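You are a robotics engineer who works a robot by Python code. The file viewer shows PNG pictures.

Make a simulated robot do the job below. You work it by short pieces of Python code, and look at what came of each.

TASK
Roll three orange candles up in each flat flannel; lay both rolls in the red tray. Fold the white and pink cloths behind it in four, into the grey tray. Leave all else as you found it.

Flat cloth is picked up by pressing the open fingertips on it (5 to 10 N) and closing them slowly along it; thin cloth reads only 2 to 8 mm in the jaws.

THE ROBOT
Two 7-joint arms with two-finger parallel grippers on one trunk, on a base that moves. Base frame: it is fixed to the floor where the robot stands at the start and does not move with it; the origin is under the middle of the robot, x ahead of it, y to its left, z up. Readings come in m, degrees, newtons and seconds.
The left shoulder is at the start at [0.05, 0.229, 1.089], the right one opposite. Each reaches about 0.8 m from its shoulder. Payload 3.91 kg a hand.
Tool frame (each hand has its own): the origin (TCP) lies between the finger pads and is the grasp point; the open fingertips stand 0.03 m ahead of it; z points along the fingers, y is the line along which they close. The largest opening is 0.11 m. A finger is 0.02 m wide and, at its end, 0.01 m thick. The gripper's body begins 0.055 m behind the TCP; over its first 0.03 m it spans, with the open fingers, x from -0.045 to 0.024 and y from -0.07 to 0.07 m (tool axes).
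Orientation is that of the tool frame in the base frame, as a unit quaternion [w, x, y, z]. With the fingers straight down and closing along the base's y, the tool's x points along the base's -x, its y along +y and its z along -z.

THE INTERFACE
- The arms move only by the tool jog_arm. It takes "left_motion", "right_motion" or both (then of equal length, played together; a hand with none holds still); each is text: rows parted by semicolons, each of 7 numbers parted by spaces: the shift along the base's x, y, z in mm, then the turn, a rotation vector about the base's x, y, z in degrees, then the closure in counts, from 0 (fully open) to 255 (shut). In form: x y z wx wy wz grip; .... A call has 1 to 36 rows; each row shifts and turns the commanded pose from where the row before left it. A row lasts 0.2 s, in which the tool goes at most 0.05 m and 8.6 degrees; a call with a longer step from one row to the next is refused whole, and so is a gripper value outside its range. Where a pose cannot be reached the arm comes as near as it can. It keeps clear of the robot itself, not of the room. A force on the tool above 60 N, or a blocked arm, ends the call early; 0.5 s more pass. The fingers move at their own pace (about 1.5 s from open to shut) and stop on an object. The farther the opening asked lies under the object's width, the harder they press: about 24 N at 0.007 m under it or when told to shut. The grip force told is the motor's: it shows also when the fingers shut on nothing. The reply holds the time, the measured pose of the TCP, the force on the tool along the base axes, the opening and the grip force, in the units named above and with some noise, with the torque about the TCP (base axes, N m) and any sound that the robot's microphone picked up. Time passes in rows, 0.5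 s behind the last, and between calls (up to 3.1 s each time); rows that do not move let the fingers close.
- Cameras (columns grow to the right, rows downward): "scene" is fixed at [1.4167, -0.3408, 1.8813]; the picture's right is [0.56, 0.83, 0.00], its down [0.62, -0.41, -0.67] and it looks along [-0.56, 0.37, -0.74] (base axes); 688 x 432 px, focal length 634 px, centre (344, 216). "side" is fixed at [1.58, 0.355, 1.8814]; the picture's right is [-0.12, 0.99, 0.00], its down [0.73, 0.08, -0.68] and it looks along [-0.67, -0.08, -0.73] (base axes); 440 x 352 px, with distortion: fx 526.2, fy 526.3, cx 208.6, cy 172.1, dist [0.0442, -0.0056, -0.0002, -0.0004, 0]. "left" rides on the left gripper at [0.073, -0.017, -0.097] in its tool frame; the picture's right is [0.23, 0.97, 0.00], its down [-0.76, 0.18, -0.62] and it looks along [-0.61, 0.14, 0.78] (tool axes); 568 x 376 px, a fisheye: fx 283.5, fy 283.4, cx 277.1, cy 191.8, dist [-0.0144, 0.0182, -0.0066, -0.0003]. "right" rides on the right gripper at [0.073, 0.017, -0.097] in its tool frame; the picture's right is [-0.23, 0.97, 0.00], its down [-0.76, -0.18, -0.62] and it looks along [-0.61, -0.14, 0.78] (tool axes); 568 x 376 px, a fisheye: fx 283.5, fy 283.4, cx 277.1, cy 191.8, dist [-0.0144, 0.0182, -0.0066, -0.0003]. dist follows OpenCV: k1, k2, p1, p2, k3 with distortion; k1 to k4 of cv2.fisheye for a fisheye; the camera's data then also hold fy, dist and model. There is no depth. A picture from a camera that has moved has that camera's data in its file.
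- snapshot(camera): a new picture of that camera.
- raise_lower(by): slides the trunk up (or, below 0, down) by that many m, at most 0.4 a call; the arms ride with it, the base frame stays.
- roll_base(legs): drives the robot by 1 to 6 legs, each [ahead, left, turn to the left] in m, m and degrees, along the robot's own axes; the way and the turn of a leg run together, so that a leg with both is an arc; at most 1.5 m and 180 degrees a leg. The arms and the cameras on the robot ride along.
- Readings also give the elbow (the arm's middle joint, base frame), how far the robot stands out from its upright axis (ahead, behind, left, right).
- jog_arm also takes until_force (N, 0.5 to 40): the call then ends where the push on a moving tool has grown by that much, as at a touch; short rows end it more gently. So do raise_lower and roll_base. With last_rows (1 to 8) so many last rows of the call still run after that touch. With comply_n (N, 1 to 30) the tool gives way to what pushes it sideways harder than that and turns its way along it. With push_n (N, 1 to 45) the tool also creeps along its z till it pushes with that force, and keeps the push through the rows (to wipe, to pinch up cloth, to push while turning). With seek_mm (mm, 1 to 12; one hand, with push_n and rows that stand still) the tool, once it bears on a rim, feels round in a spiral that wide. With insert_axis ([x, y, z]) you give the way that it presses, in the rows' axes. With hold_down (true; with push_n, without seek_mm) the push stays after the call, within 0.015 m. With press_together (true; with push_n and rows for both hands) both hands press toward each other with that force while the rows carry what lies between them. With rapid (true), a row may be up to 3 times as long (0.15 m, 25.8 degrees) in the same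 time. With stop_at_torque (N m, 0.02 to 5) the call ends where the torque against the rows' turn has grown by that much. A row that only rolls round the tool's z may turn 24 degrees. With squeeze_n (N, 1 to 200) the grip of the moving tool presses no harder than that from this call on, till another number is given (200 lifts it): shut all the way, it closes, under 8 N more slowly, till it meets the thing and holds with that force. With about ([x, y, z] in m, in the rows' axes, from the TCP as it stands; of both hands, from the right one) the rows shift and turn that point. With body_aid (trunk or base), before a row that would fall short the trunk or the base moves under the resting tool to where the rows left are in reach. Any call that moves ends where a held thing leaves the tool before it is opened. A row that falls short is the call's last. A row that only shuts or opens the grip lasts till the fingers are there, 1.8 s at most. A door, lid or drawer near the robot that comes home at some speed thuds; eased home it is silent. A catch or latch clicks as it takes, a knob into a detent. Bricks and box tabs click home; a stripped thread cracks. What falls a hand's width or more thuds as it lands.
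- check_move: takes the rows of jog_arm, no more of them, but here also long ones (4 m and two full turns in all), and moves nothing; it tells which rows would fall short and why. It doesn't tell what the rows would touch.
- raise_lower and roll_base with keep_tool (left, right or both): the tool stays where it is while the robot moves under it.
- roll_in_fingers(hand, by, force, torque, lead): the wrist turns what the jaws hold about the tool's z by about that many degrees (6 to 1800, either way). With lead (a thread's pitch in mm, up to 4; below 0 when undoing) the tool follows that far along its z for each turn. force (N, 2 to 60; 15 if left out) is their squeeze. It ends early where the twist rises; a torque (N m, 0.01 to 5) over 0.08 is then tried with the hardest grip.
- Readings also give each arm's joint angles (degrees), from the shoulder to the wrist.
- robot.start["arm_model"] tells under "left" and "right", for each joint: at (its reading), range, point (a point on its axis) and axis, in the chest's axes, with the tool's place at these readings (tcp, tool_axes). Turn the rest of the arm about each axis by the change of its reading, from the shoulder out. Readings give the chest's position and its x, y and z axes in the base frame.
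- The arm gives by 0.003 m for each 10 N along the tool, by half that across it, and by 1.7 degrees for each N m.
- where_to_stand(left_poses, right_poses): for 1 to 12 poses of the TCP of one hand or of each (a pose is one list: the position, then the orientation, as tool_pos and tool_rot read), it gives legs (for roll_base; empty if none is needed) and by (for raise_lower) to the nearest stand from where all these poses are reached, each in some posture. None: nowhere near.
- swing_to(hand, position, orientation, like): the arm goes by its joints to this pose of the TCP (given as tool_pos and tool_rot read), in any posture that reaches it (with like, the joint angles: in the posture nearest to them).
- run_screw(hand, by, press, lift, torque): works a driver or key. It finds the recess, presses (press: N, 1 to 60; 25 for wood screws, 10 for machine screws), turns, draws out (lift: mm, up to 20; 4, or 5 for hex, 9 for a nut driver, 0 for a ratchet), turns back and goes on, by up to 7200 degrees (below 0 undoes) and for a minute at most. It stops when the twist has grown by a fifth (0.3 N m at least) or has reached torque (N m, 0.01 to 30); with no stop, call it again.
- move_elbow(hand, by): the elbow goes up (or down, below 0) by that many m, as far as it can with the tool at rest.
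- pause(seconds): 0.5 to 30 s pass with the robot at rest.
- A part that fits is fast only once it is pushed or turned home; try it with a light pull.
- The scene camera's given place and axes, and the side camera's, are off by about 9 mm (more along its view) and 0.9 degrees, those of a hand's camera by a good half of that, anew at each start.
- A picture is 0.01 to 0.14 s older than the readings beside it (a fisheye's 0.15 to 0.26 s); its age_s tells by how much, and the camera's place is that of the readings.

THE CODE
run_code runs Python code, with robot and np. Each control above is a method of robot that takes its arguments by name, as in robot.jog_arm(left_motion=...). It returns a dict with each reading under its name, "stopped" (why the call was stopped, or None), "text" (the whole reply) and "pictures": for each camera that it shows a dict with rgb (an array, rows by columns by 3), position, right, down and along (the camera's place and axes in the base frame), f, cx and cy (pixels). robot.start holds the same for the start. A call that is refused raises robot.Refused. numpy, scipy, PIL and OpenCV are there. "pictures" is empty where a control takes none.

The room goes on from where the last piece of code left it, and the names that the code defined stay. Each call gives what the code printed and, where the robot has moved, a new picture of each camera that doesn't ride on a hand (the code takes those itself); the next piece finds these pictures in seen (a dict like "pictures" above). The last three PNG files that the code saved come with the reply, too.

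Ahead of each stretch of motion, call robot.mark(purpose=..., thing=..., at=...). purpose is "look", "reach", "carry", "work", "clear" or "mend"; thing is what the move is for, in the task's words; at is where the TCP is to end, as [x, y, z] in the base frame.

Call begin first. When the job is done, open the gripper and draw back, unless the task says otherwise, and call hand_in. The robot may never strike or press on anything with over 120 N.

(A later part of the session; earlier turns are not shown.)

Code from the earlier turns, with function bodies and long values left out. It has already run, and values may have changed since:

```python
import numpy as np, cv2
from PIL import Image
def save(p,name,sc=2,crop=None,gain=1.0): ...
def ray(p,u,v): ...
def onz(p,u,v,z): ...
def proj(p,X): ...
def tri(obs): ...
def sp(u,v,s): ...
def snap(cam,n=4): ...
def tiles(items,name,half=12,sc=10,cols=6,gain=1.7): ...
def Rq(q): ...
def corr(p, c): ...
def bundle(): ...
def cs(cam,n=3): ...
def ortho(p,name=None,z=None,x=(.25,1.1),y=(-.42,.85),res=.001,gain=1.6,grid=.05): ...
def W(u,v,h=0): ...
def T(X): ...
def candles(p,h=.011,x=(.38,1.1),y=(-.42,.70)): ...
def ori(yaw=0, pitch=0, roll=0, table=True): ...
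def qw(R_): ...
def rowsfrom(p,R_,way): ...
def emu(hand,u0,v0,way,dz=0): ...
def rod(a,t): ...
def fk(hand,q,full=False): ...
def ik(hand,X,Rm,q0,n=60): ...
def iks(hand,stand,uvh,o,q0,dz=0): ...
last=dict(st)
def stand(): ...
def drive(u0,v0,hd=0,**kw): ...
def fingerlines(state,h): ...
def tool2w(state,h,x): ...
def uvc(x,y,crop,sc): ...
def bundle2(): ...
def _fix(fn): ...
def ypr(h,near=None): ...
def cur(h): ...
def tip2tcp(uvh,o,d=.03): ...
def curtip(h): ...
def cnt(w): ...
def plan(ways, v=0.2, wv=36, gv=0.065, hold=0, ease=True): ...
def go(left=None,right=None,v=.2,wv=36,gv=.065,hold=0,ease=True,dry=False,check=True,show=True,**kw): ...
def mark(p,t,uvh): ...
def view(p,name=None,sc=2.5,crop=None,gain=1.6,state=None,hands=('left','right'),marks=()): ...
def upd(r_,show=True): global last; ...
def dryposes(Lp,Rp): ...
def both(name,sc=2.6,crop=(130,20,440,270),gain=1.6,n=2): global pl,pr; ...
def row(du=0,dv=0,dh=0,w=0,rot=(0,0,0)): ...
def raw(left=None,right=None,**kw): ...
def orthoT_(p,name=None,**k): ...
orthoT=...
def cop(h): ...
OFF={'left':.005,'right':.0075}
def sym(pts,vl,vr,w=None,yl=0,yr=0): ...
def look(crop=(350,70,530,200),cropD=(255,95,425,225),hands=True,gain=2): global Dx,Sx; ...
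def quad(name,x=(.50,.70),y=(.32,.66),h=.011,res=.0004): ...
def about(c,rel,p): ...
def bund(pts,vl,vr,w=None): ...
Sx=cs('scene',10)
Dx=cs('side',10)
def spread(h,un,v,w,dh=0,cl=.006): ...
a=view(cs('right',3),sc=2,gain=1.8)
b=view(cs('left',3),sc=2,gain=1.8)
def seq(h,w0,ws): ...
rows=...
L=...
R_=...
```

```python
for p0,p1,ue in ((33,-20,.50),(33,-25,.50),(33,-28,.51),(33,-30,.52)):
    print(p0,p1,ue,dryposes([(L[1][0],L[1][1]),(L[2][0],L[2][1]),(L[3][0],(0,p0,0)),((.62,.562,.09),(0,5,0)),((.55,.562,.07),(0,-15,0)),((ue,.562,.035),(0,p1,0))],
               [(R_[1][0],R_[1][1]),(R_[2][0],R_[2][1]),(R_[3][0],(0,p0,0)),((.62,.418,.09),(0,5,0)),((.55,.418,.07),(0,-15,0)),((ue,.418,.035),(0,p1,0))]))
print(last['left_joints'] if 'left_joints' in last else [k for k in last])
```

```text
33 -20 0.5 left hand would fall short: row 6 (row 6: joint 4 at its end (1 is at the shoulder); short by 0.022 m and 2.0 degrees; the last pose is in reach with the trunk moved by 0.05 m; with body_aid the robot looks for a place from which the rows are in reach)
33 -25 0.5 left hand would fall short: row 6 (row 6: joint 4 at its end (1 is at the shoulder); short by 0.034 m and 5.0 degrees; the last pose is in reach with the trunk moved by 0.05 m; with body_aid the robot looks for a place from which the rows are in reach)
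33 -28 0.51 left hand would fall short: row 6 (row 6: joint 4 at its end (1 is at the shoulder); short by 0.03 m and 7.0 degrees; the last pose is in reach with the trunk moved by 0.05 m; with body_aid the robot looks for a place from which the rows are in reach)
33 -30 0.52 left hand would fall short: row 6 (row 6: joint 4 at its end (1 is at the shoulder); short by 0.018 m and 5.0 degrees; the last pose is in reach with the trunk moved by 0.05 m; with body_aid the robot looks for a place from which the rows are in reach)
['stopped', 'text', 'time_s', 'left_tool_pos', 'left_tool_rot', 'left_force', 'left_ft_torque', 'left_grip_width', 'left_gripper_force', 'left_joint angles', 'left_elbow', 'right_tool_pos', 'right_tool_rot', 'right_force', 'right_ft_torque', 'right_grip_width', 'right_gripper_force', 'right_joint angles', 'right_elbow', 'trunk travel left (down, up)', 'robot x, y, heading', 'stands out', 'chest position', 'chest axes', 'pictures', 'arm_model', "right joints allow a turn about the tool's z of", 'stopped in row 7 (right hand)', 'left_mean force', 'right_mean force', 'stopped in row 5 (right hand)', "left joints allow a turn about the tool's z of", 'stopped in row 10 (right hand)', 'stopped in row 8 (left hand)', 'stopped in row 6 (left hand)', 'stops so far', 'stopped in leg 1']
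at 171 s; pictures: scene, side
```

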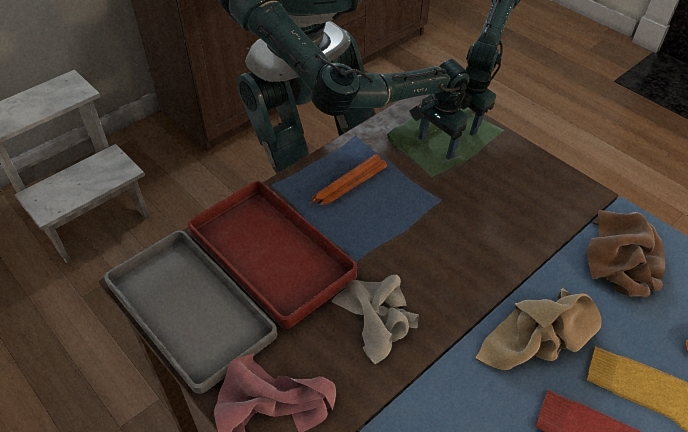

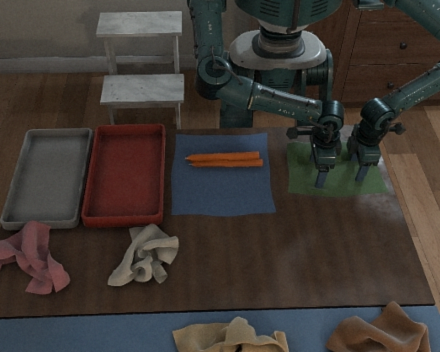

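```python
print(curtip('left'),curtip('right'),last['trunk travel left (down, up)'])
mark('reach','green flannel',(.683,.49,.02))
go(left=[((.6245,.5514,.012),None,None),((.642,.562,.018),(-86,7,0),.056)],right=[((.6315,.4432,.014),None,None),((.646,.428,.02),(86,7,0),.072)],v=.08)
upd(robot.raise_lower(by=.06))
L=[((.67,.592,.065),(-45,16,0),.052),((.689,.588,.022),(0,25,0),.052)]
R_=[((.665,.385,.067),(45,16,0),.056),((.677,.394,.0245),(0,25,.8),.052)]
for p1,ue in ((-30,.50),(-35,.505),(-38,.51)):
    print(p1,ue,dryposes([(L[0][0],L[0][1]),(L[1][0],L[1][1]),((.62,.562,.09),(0,5,0)),((.55,.562,.07),(0,-18,0)),((ue,.562,.035),(0,p1,0))],
               [(R_[0][0],R_[0][1]),(R_[1][0],R_[1][1]),((.62,.418,.09),(0,5,0)),((.55,.418,.07),(0,-18,0)),((ue,.418,.035),(0,p1,0))]))
look()
```

```text
[0.62319565 0.55143665 0.00800274] [0.63040309 0.44320349 0.01005821] [-0.418, 0.085]
t=171.7 stopped=
  l tip=[0.6419 0.5627 0.0154] o=[-86.   7.   0.] F=[0.  0.1 0.1] w=0.0552 gf=0.0
  r tip=[0.647  0.4264 0.0181] o=[86.  8.  0.] F=[-0.6  0.   0. ] w=0.0724 gf=0.1
   stops so far : 1
t=173.0 stopped=
  l tip=[0.6422 0.5628 0.0744] o=[-86.   8.   0.] F=[-0.3  0.1 -0.1] w=0.0552 gf=0.1
  r tip=[0.6468 0.4274 0.0767] o=[86.  8.  0.] F=[-0.5  0.3  0.2] w=0.0724 gf=0.0
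   stops so far : 1
-30 0.5 every row is in reach
-35 0.505 every row is in reach
-38 0.51 every row is in reach
at 173 s; pictures: scene, side, a.png, b.png
```

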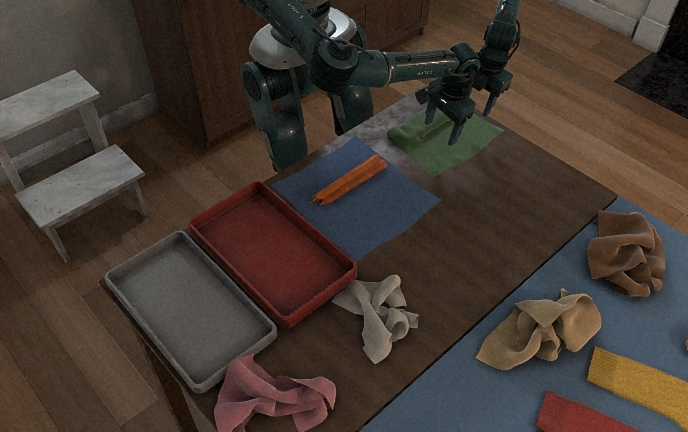

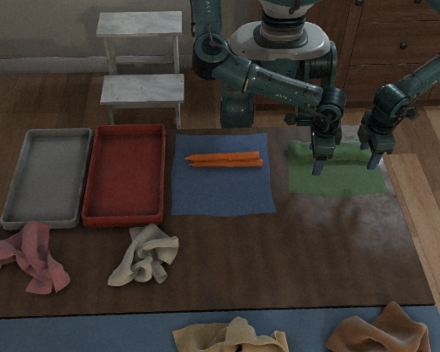

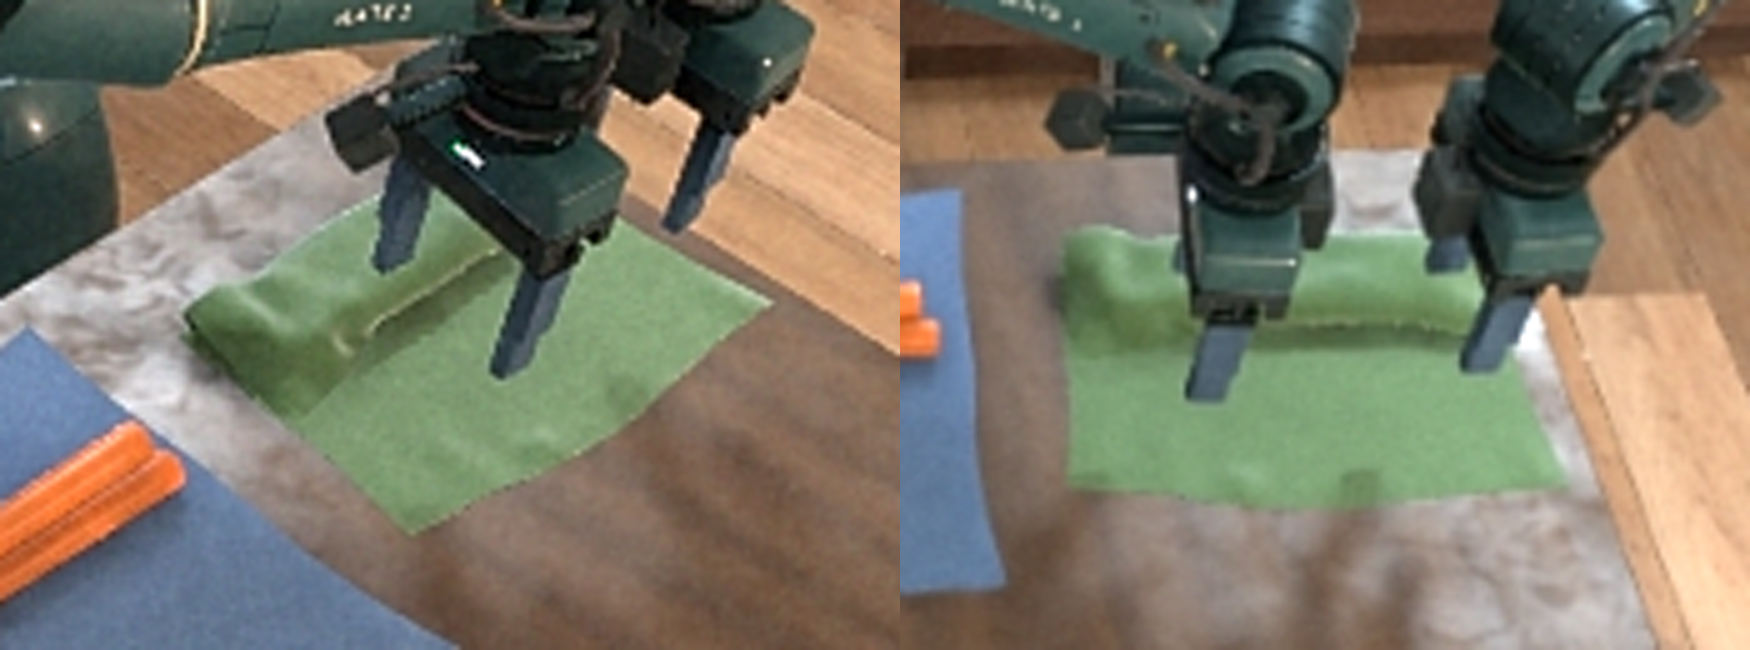

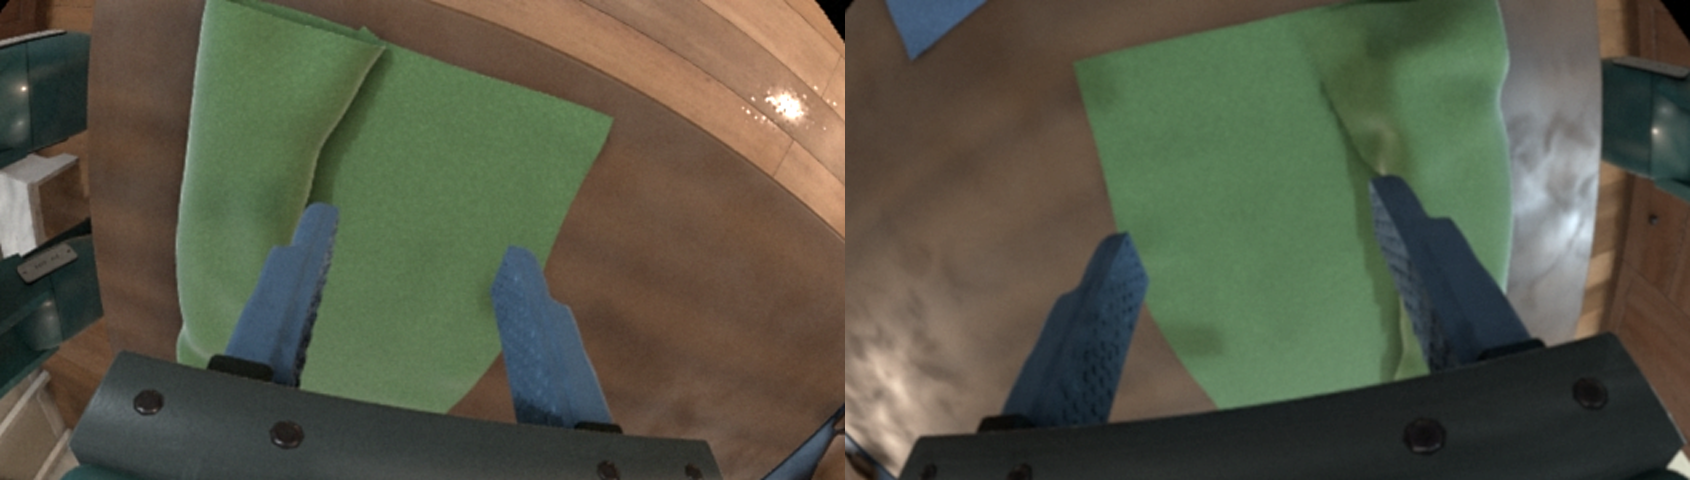

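```python
mark('reach','green flannel',(.683,.49,.01))
go(left=L,right=R_,v=.12,wv=40)
look()
quad('c.png',x=(.62,.74),y=(.32,.66),h=.001,res=.00045)
```

```text
t=176.0 stopped=
  l tip=[0.6891 0.5882 0.0221] o=[ 0. 25. -0.] F=[-0.1  0.2 -0.2] w=0.0522 gf=0.1
  r tip=[0.6769 0.3931 0.025 ] o=[-0. 25.  1.] F=[-0.5  0.1  0.3] w=0.0524 gf=0.0
   stops so far : 1
at 176 s; pictures: scene, side, a.png, b.png, c.png
```

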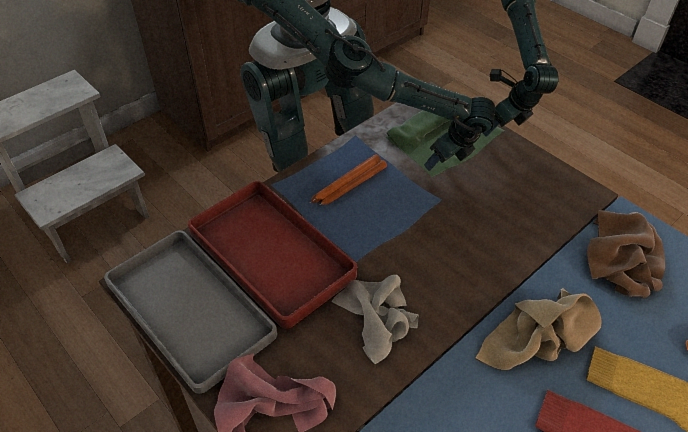

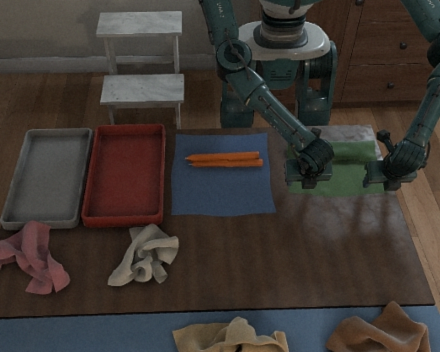

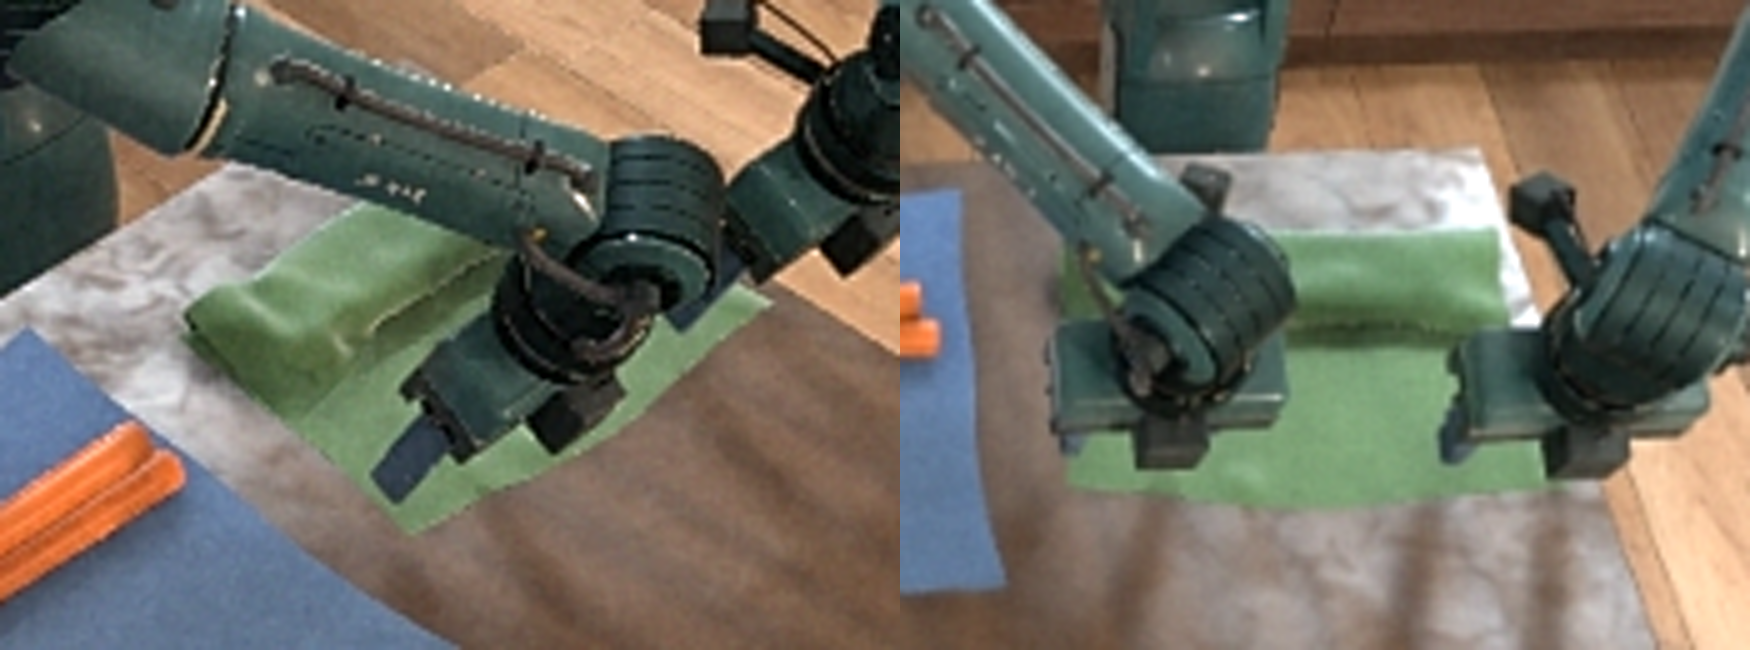

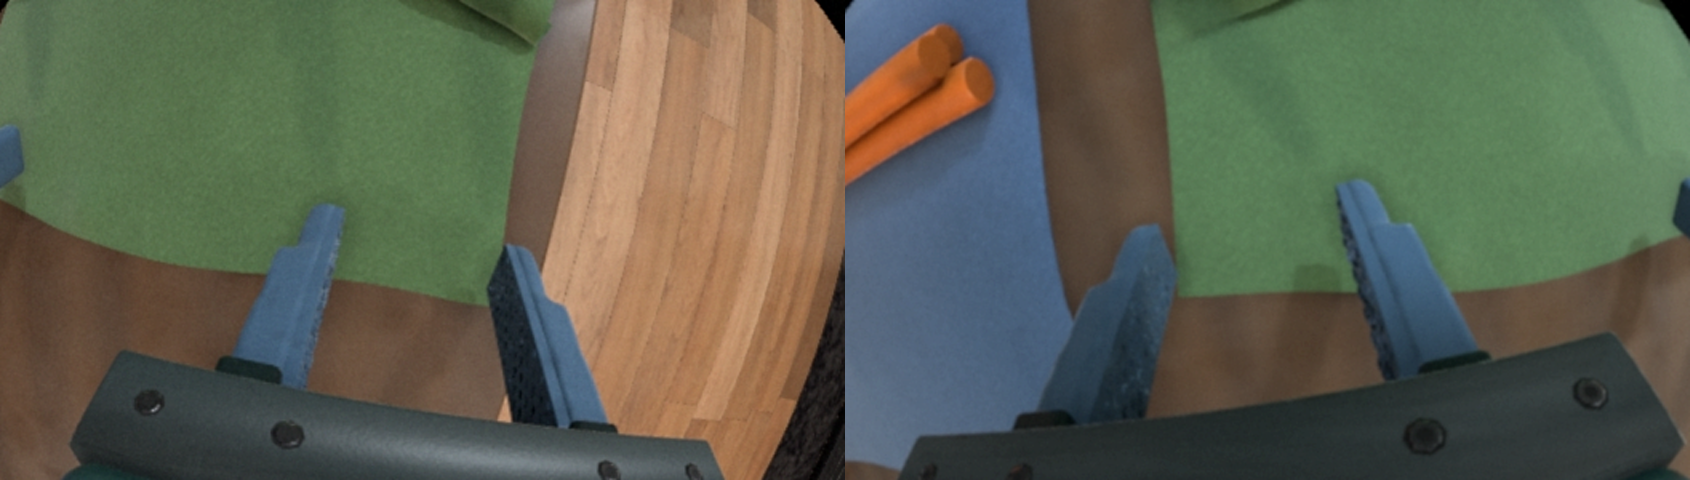

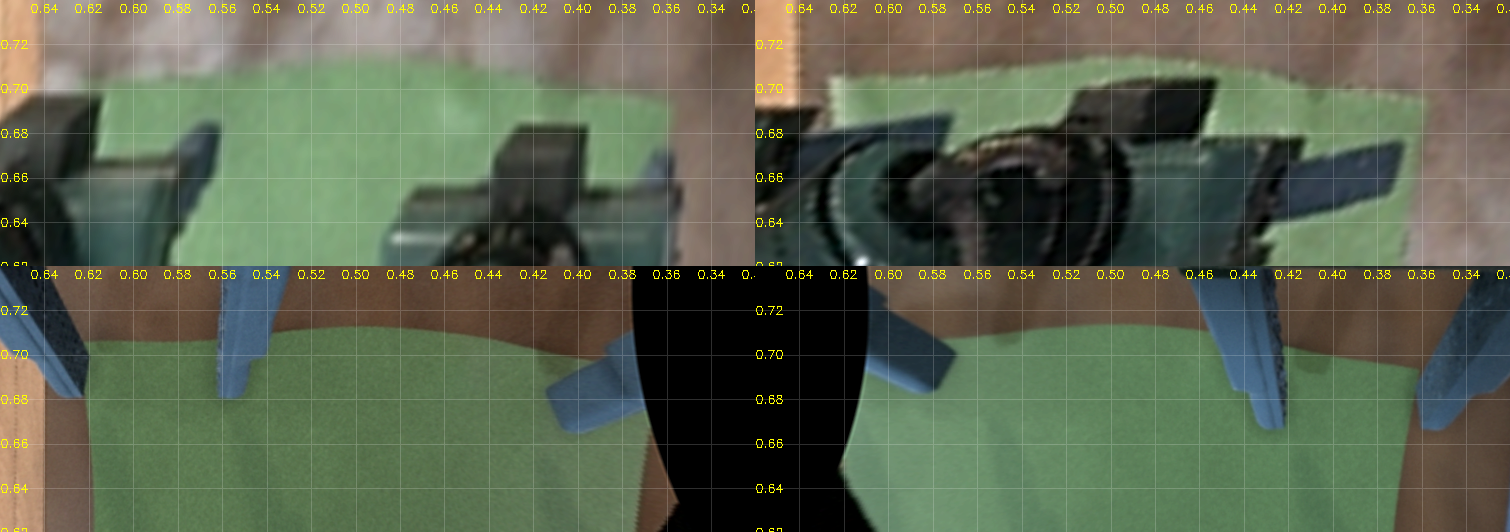

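```python
T0={h:np.array(last[h+'_ft_torque']) for h in('left','right')}
go(left=[((.690,.587,.0105),(0,25,0),.052)],right=[((.679,.397,.0128),(0,25,.8),.052)],v=.05)
z=[row(w=.052)]*4
raw(left=z,right=z,push_n=8)
print(cop('left'),cop('right'))
both('b.png')
```

```text
t=176.9 stopped=
  l tip=[0.6899 0.5871 0.0107] o=[ 0. 25.  0.] F=[-0.3  0.3  0.2] w=0.0522 gf=0.1
  r tip=[0.6788 0.3977 0.0136] o=[ 0. 25.  1.] F=[-0.6  0.3  0.2] w=0.0524 gf=0.1
   stops so far : 1
t=177.9 stopped=
  l tip=[0.6892 0.5867 0.0095] o=[ 0. 25.  0.] F=[1.1 1.2 8.9] w=0.0524 gf=0.4
  r tip=[0.6765 0.3973 0.0108] o=[ 0. 25.  1.] F=[ 0.8 -0.7  9.9] w=0.0525 gf=0.5
   left_mean force : [0.72, 0.8, 6.35]
   right_mean force : [0.45, 0.21, 6.13]
   stops so far : 1
(array([-0.0009,  0.0119]), array([ 0.14, -0.03, -0.02])) (array([-0.0031, -0.026 ]), array([-0.28,  0.01,  0.04]))
at 178 s; pictures: scene, side, b.png
```

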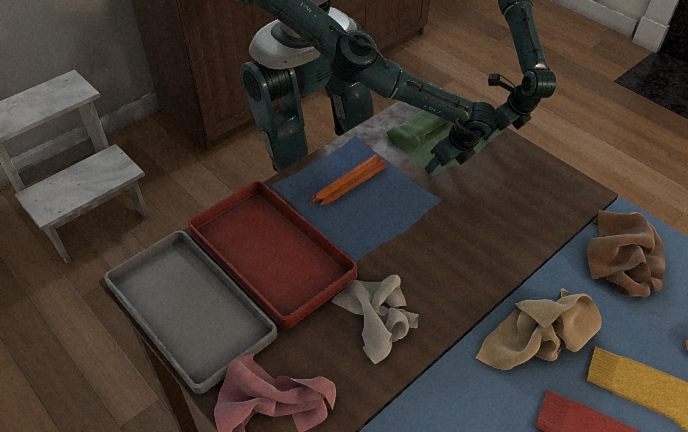

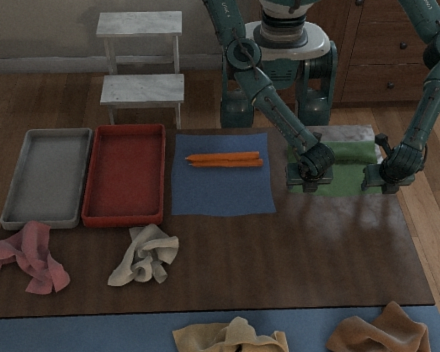

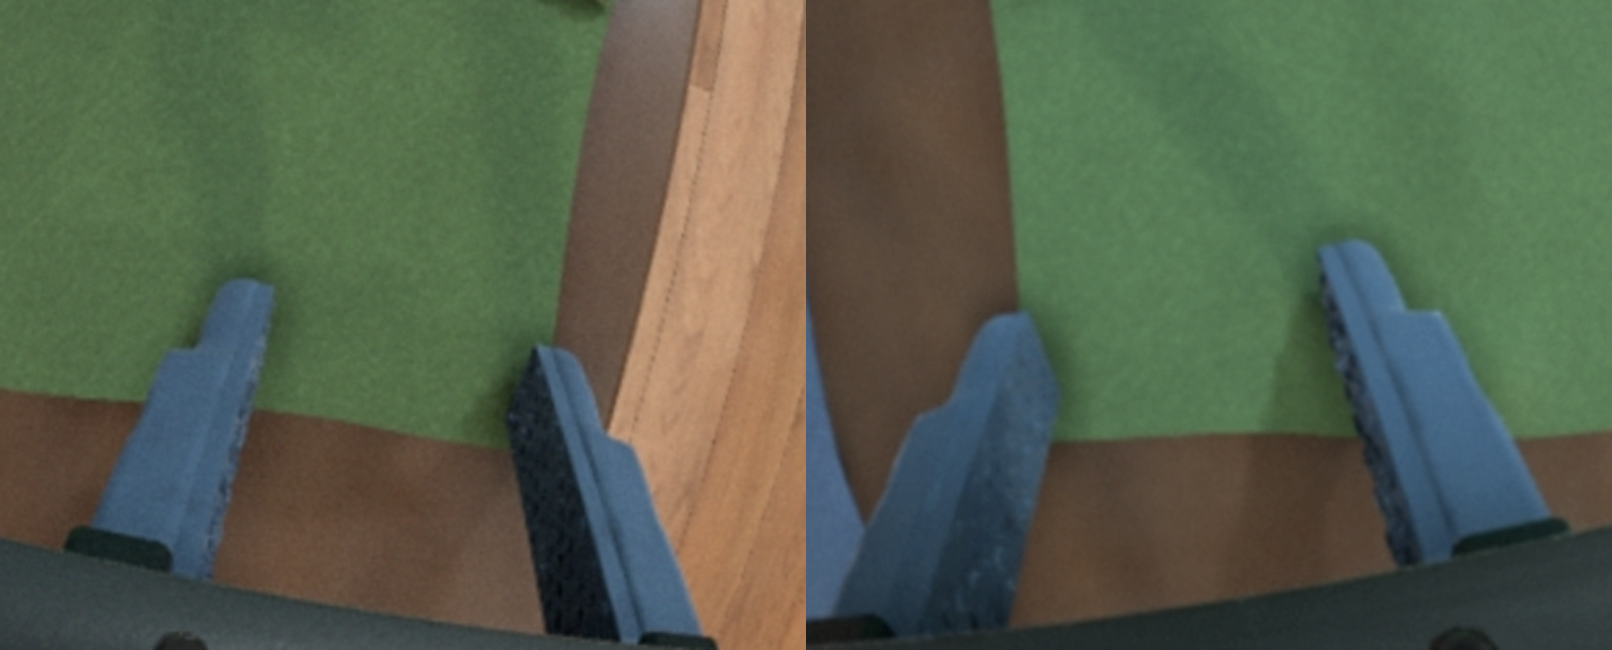

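```python
mark('work','green flannel',(.683,.49,.01))
ws=[.046,.040,.034,.028,.022,.016,.010,.004,0]
def pinchrows(sgn,pre=None,w0=.052,ws=ws,k=.42):
    rows=[pre or row(w=w0)]; p=w0
    for w in ws:
        rows.append(row(dv=sgn*k*(p-w),w=w)); p=w
    return rows+[row(w=0)]
raw(left=pinchrows(-1,row(w=.052,rot=(.2,0,0))),right=pinchrows(1,row(w=.052,rot=(-.8,0,0))),push_n=8)
look(crop=(350,70,530,200))
```

```text
t=180.6 stopped=stopped in row 10 (left hand): the held thing left the tool; the commanded pose is now the
  l tip=[0.6886 0.5672 0.0097] o=[ 0. 25.  0.] F=[-0.3  0.6  1.9] w=0.0043 gf=1.7
  r tip=[0.6748 0.4156 0.0108] o=[-0. 25.  0.] F=[-0.6  0.   2.7] w=0.0036 gf=0.7
   right hand out of reach, approached as far as the arm can : row 9 (row 9: the arm is stretched; short by 0.001 m and 0.0 degrees)
   stops so far : 1
at 181 s; pictures: scene, side, a.png, b.png
```

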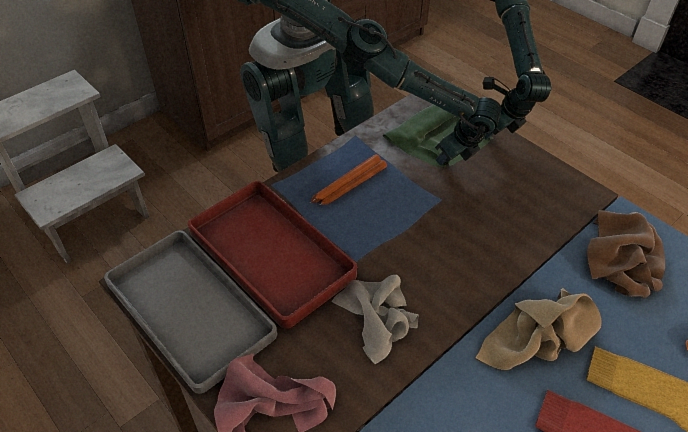

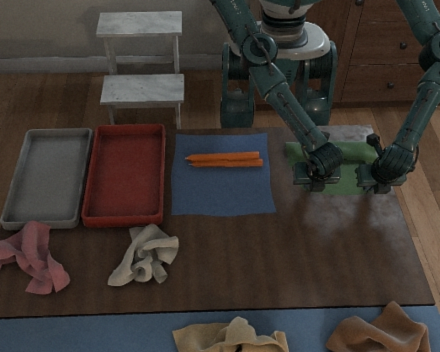

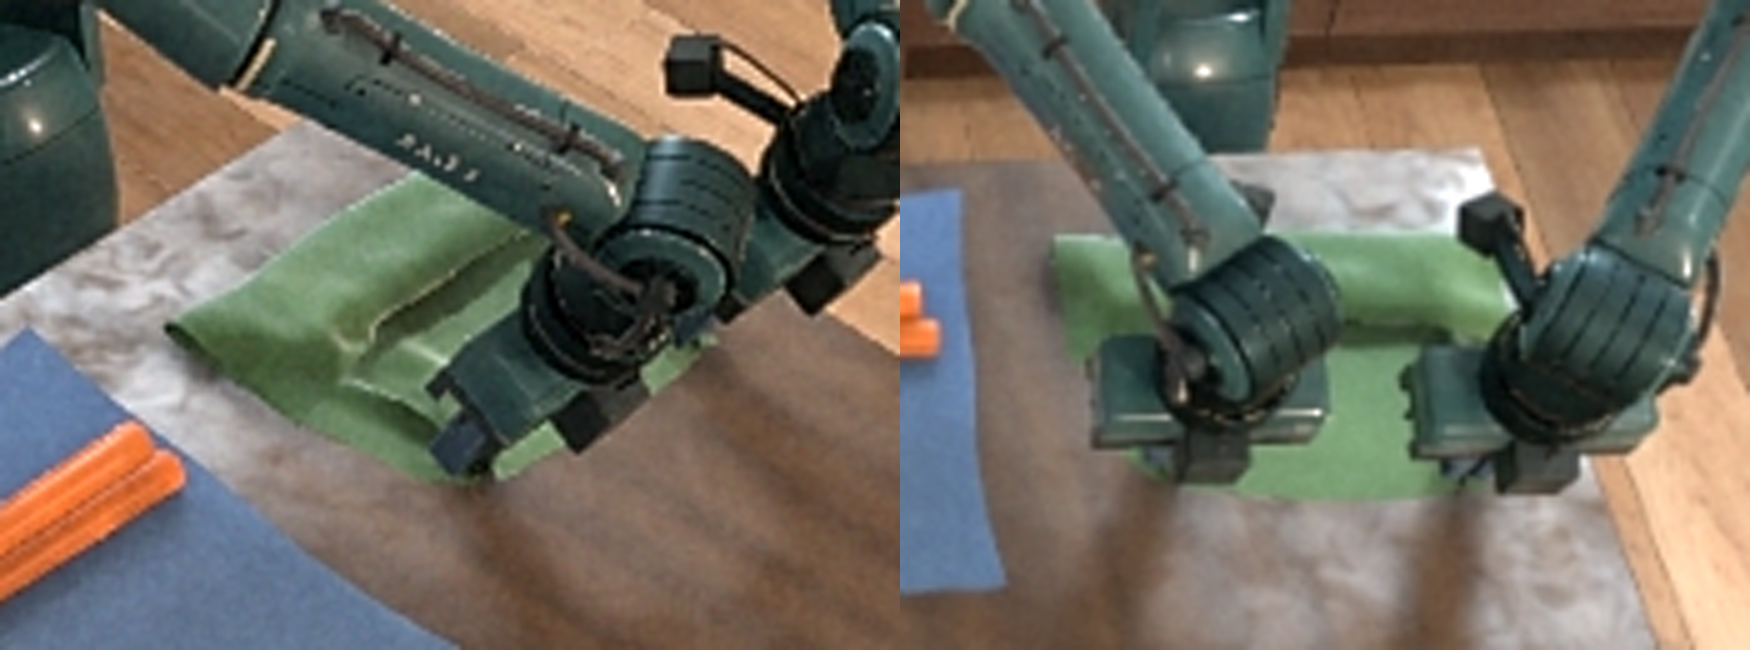

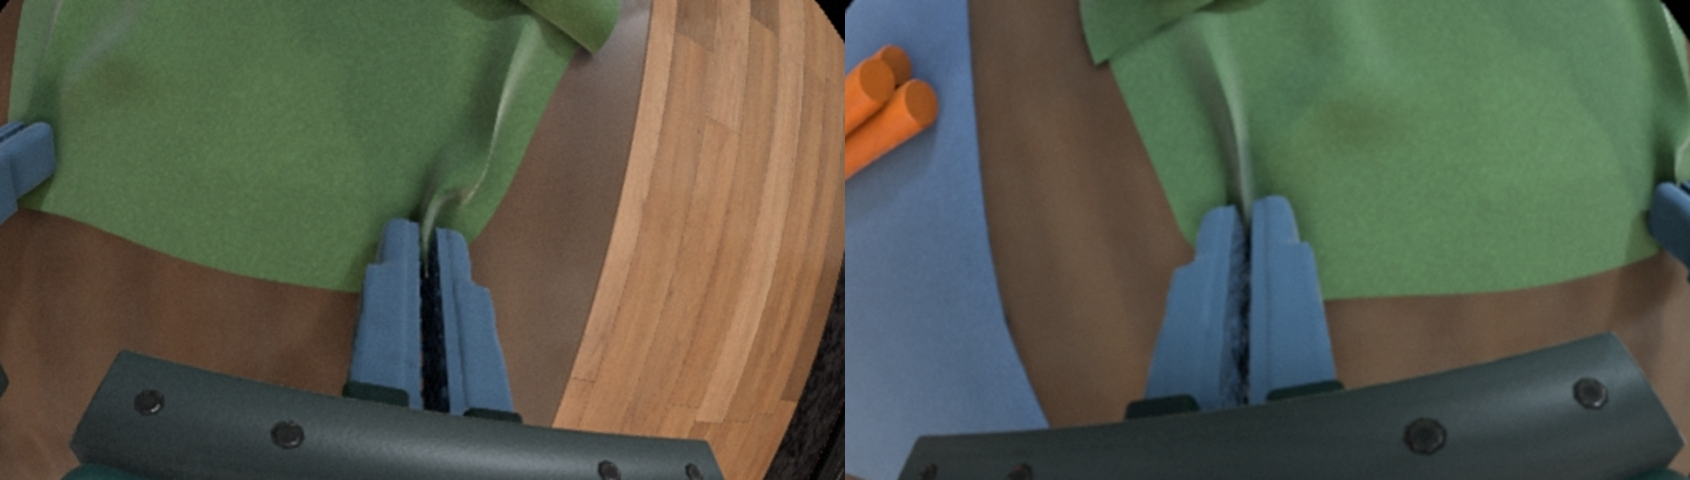

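```python
raw(left=[row(w=0)],right=[row(w=0)])
go(left=[((.684,.566,.028),(0,20,0),0)],right=[((.673,.416,.030),(0,20,0),0)],v=.06)
look()
```

```text
t=181.1 stopped=
  l tip=[0.6887 0.567  0.0097] o=[ 0. 25.  0.] F=[-1.  -1.2  2. ] w=0.0021 gf=24.0
  r tip=[0.675  0.4159 0.0109] o=[-0. 25.  0.] F=[-0.9  0.9  2.3] w=0.0022 gf=23.6
   left_mean force : [-0.55, -0.56, 2.02]
   right_mean force : [-1.08, 0.81, 2.68]
   stops so far : 1
t=182.3 stopped=
  l tip=[0.6838 0.5662 0.0279] o=[ 0. 20.  0.] F=[-0.2 -0.6 -0.3] w=0.0021 gf=24.0
  r tip=[0.6736 0.4155 0.0288] o=[-0. 20. -0.] F=[-0.9  1.2  0. ] w=0.0022 gf=24.3
   stops so far : 1
at 182 s; pictures: scene, side, a.png, b.png
```

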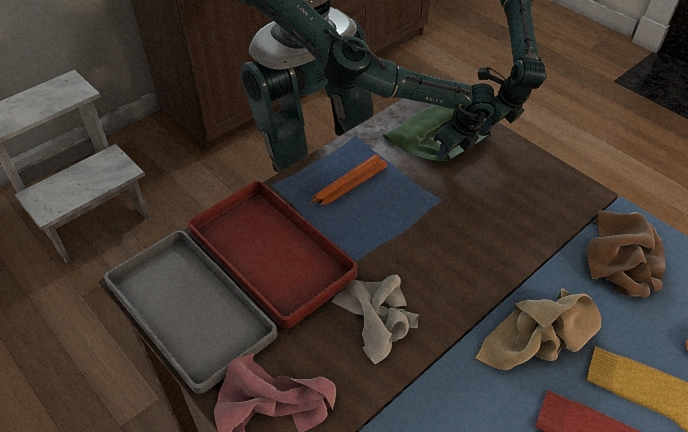

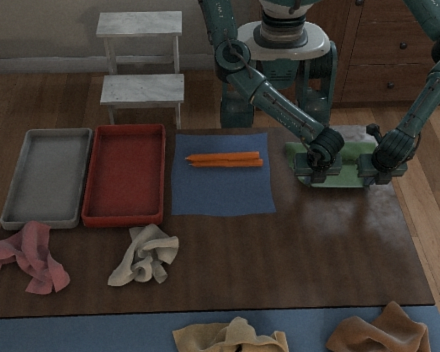

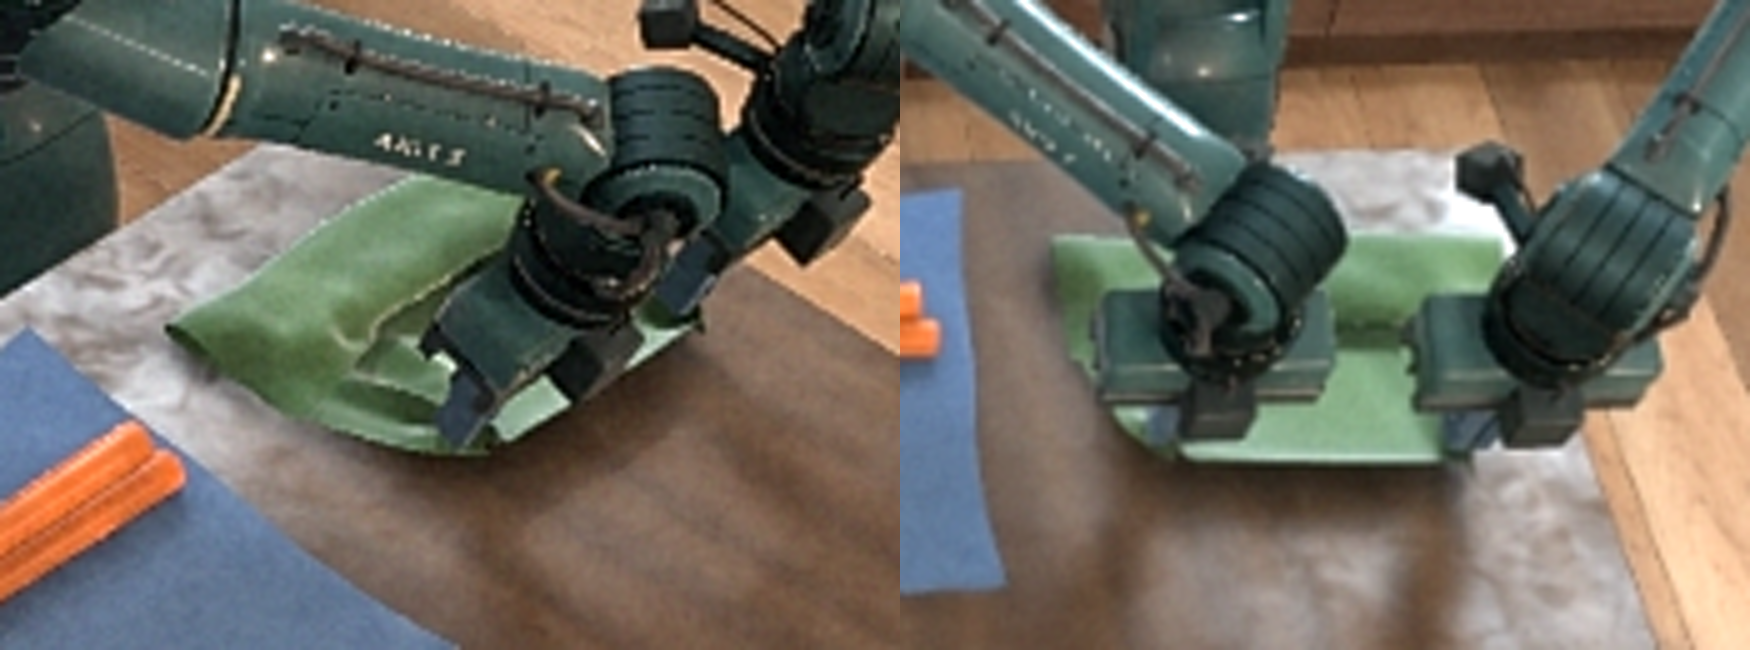

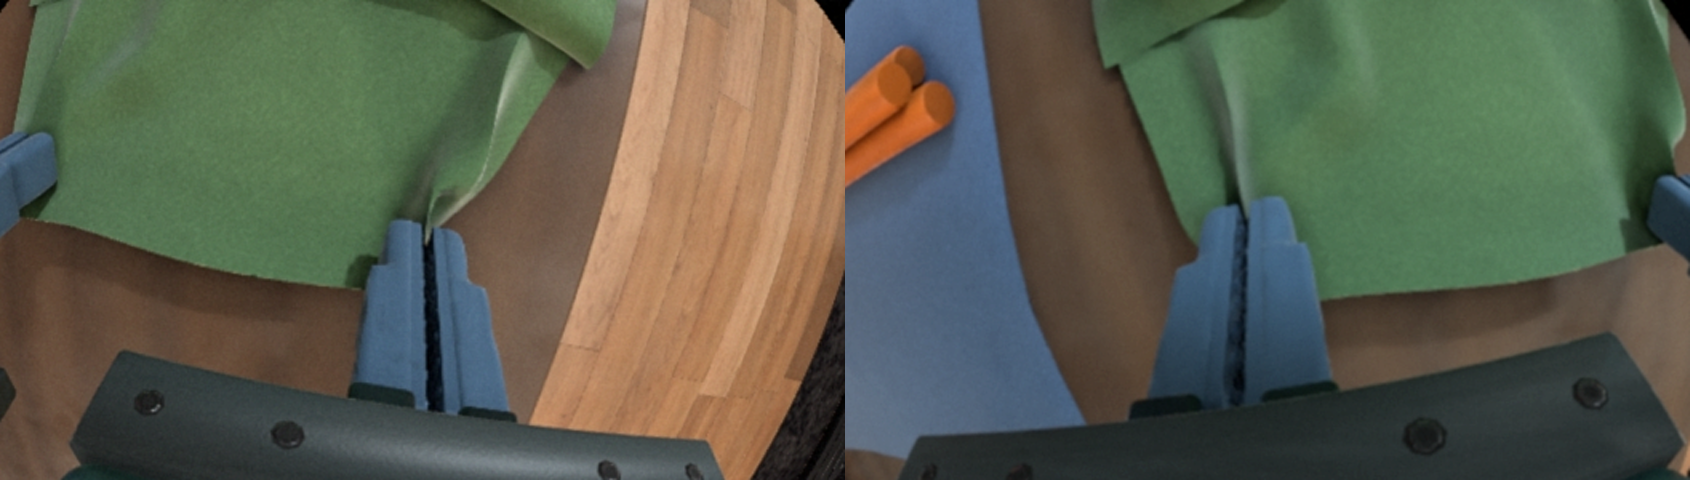

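```python
def invol(c,r,L0,th,slack):
    t=np.radians(th); l=L0-r*t-slack
    return c[0]+r*np.sin(t)+l*np.cos(t), c[1]-r*np.cos(t)+l*np.sin(t)
arc=[(40,.007,-5),(65,.008,-24),(90,.010,-34),(115,.013,-38),(140,.017,-38)]
def arcways(c,r,LL,LR,vl,vr,arc):
    d={}
    for h,L0,v in(('left',LL,vl),('right',LR,vr)):
        d[h]=[((invol(c,r,L0,th,s)[0],v,invol(c,r,L0,th,s)[1]+OFF[h]),(0,p,0),None) for th,s,p in arc]
    return d
d=arcways((.568,.012),.013,.119,.108,.5645,.4175,arc)
print([np.round(x[0],3) for x in d['left']])
mark('work','green flannel',(.525,.49,.06))
go(**d,v=.09,wv=32)
look(crop=(350,60,530,190),cropD=(255,85,425,215))
```

```text
[array([0.655, 0.564, 0.073]), array([0.62 , 0.564, 0.099]), array([0.581, 0.564, 0.106]), array([0.546, 0.564, 0.095]), array([0.523, 0.564, 0.072])]
t=185.5 stopped=
  l tip=[0.5225 0.5647 0.0715] o=[  0. -38.  -0.] F=[ 0.2 -0.1  0.4] w=0.0021 gf=23.9
  r tip=[0.531  0.418  0.0681] o=[ -0. -38.  -0.] F=[0.2 0.6 0. ] w=0.0022 gf=24.0
   stops so far : 1
at 185 s; pictures: scene, side, a.png, b.png
```

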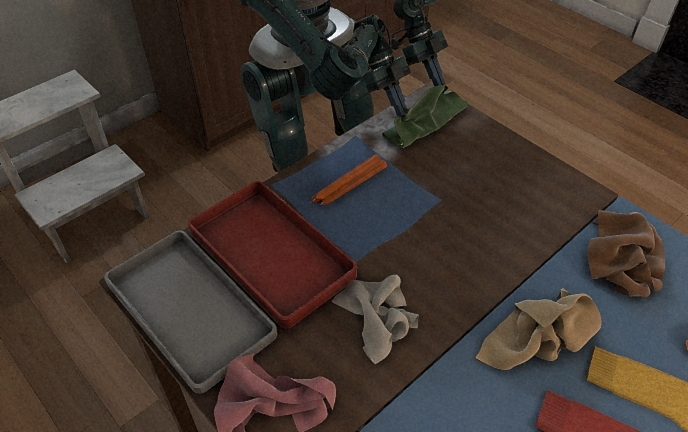

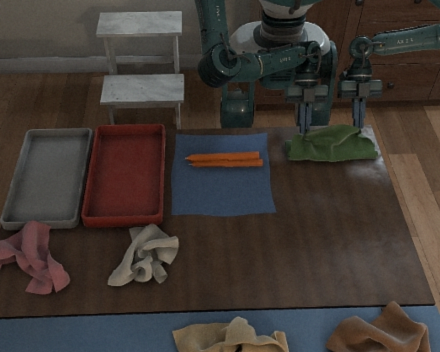

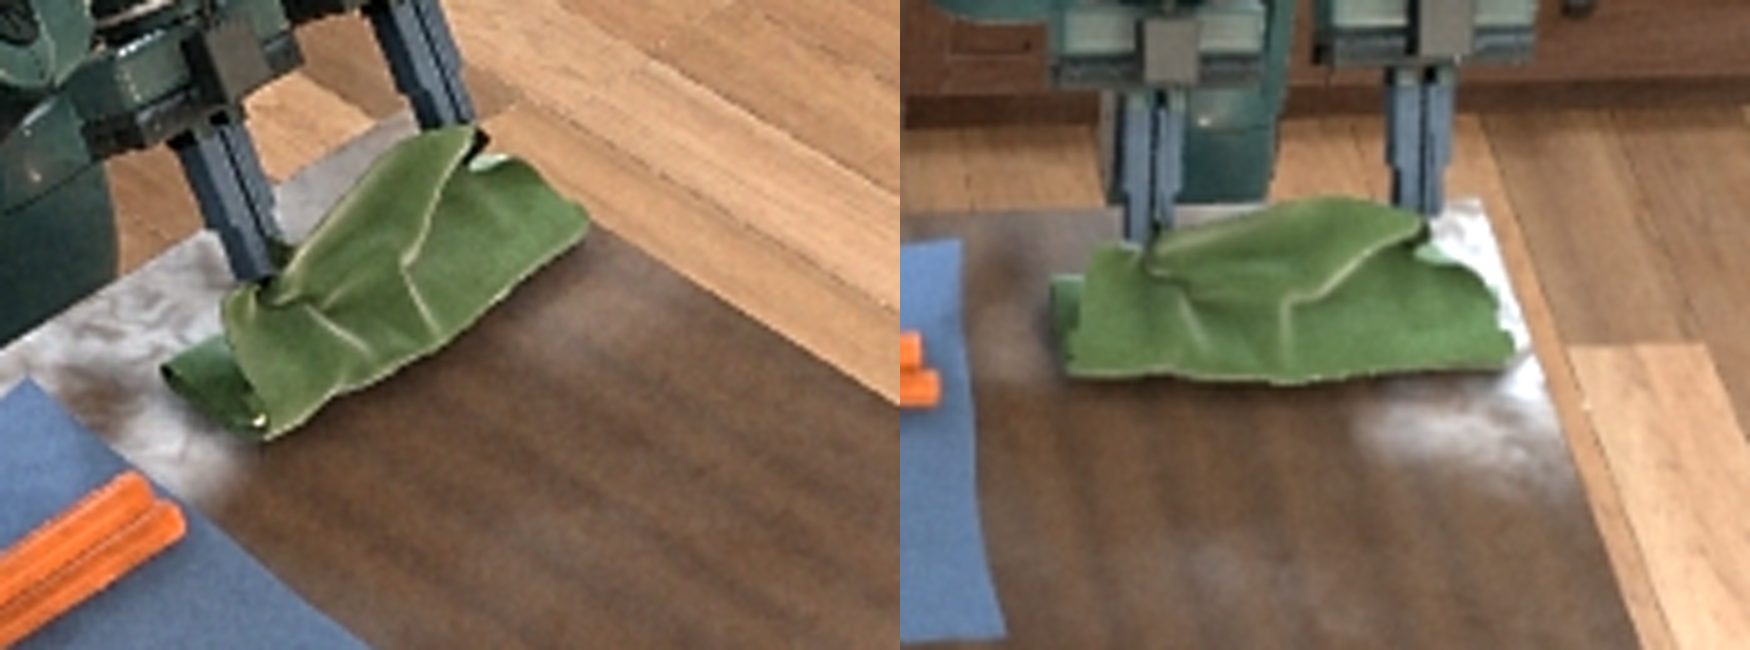

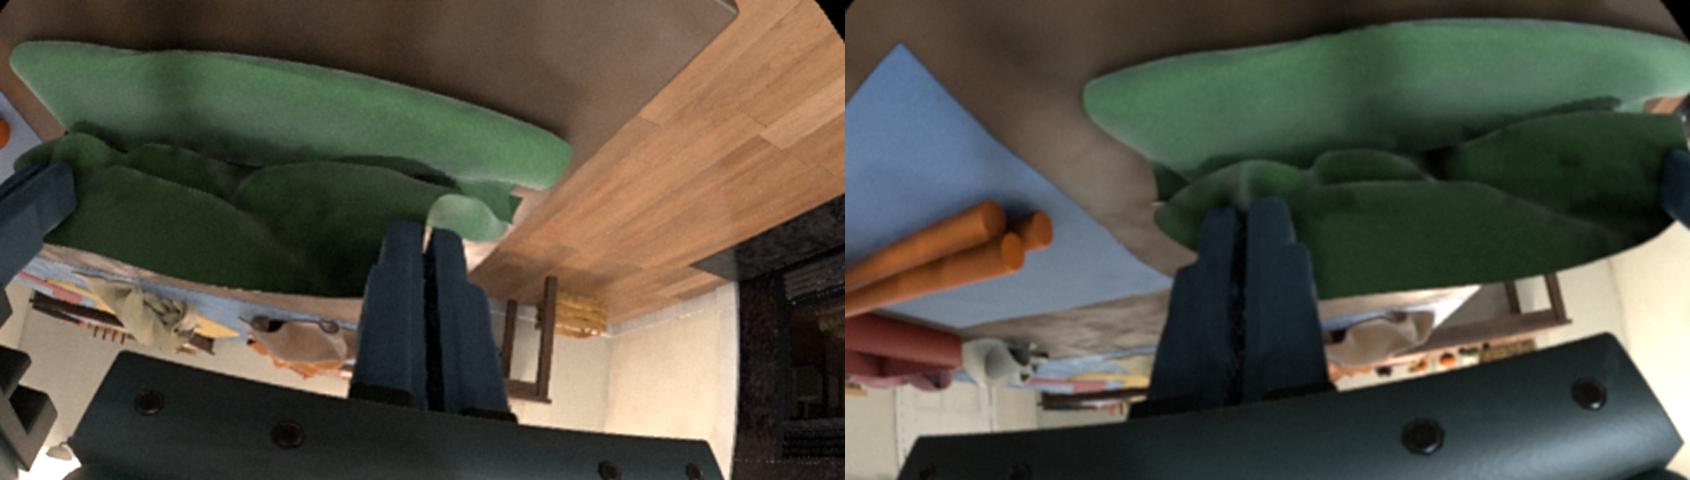

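```python
mark('work','green flannel',(.505,.49,.03))
d=arcways((.568,.012),.013,.119,.108,.5645,.4175,[(158,.013,-38),(175,.010,-38)])
print([np.round(x[0],3) for x in d['left']],[np.round(x[0],3) for x in d['right']])
go(**d,v=.06,wv=32)
look(crop=(350,60,530,190),cropD=(255,85,425,215))
ims=[orthoT(p,h=.012,x=(.46,.64),y=(.32,.66),res=.00045,grid=.02,gain=2) for p in (Dx,Sx)]
Image.fromarray(np.hstack(ims)).save('c.png')
```

```text
[array([0.508, 0.564, 0.055]), array([0.5  , 0.564, 0.036])] [array([0.518, 0.418, 0.054]), array([0.511, 0.418, 0.038])]
5 rows: left hand would fall short: row 4, 5 (row 4: the arm would meet the robot's body; short by 0.004 m and 0.0 degrees; no clear posture reaches the last pose from here; it does with the base -0.1 m ahead and 0.0 to the left; it does with the tool turned by [-12.0, -2.0, -9.0] degrees about the base axes; with body_aid the robot looks for a place from which the rows are in reach)
Traceback (most recent call last):
  File "code81", line 4, in <module>
    go(**d,v=.06,wv=32)
    ~~^^^^^^^^^^^^^^^^^
  File "code14", line 51, in go
    if check!='warn': raise RuntimeError('would fall short')
                      ^^^^^^^^^^^^^^^^^^^^^^^^^^^^^^^^^^^^^^
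RuntimeError: would fall short
at 185 s; pictures: scene, side
```

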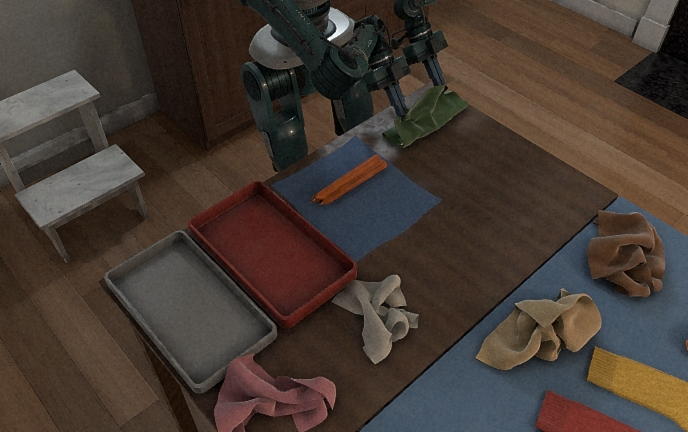

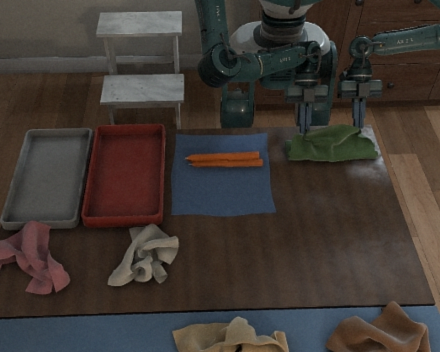

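```python
d=arcways((.568,.012),.013,.119,.108,.5645,.4175,[(158,.013,-36),(175,.010,-33)])
go(**d,v=.06,wv=32)
look(crop=(350,60,530,190),cropD=(255,85,425,215))
ims=[orthoT(p,h=.012,x=(.46,.64),y=(.32,.66),res=.00045,grid=.02,gain=2) for p in (Dx,Sx)]
Image.fromarray(np.hstack(ims)).save('c.png')
```

```text
t=186.9 stopped=
  l tip=[0.5006 0.5645 0.0365] o=[ -0. -33.   0.] F=[0.3 0.2 0.6] w=0.0021 gf=24.1
  r tip=[0.5106 0.4171 0.0383] o=[  0. -33.   1.] F=[0.1 0.6 1.8] w=0.0022 gf=24.0
   stops so far : 1
at 187 s; pictures: scene, side, a.png, b.png, c.png
```

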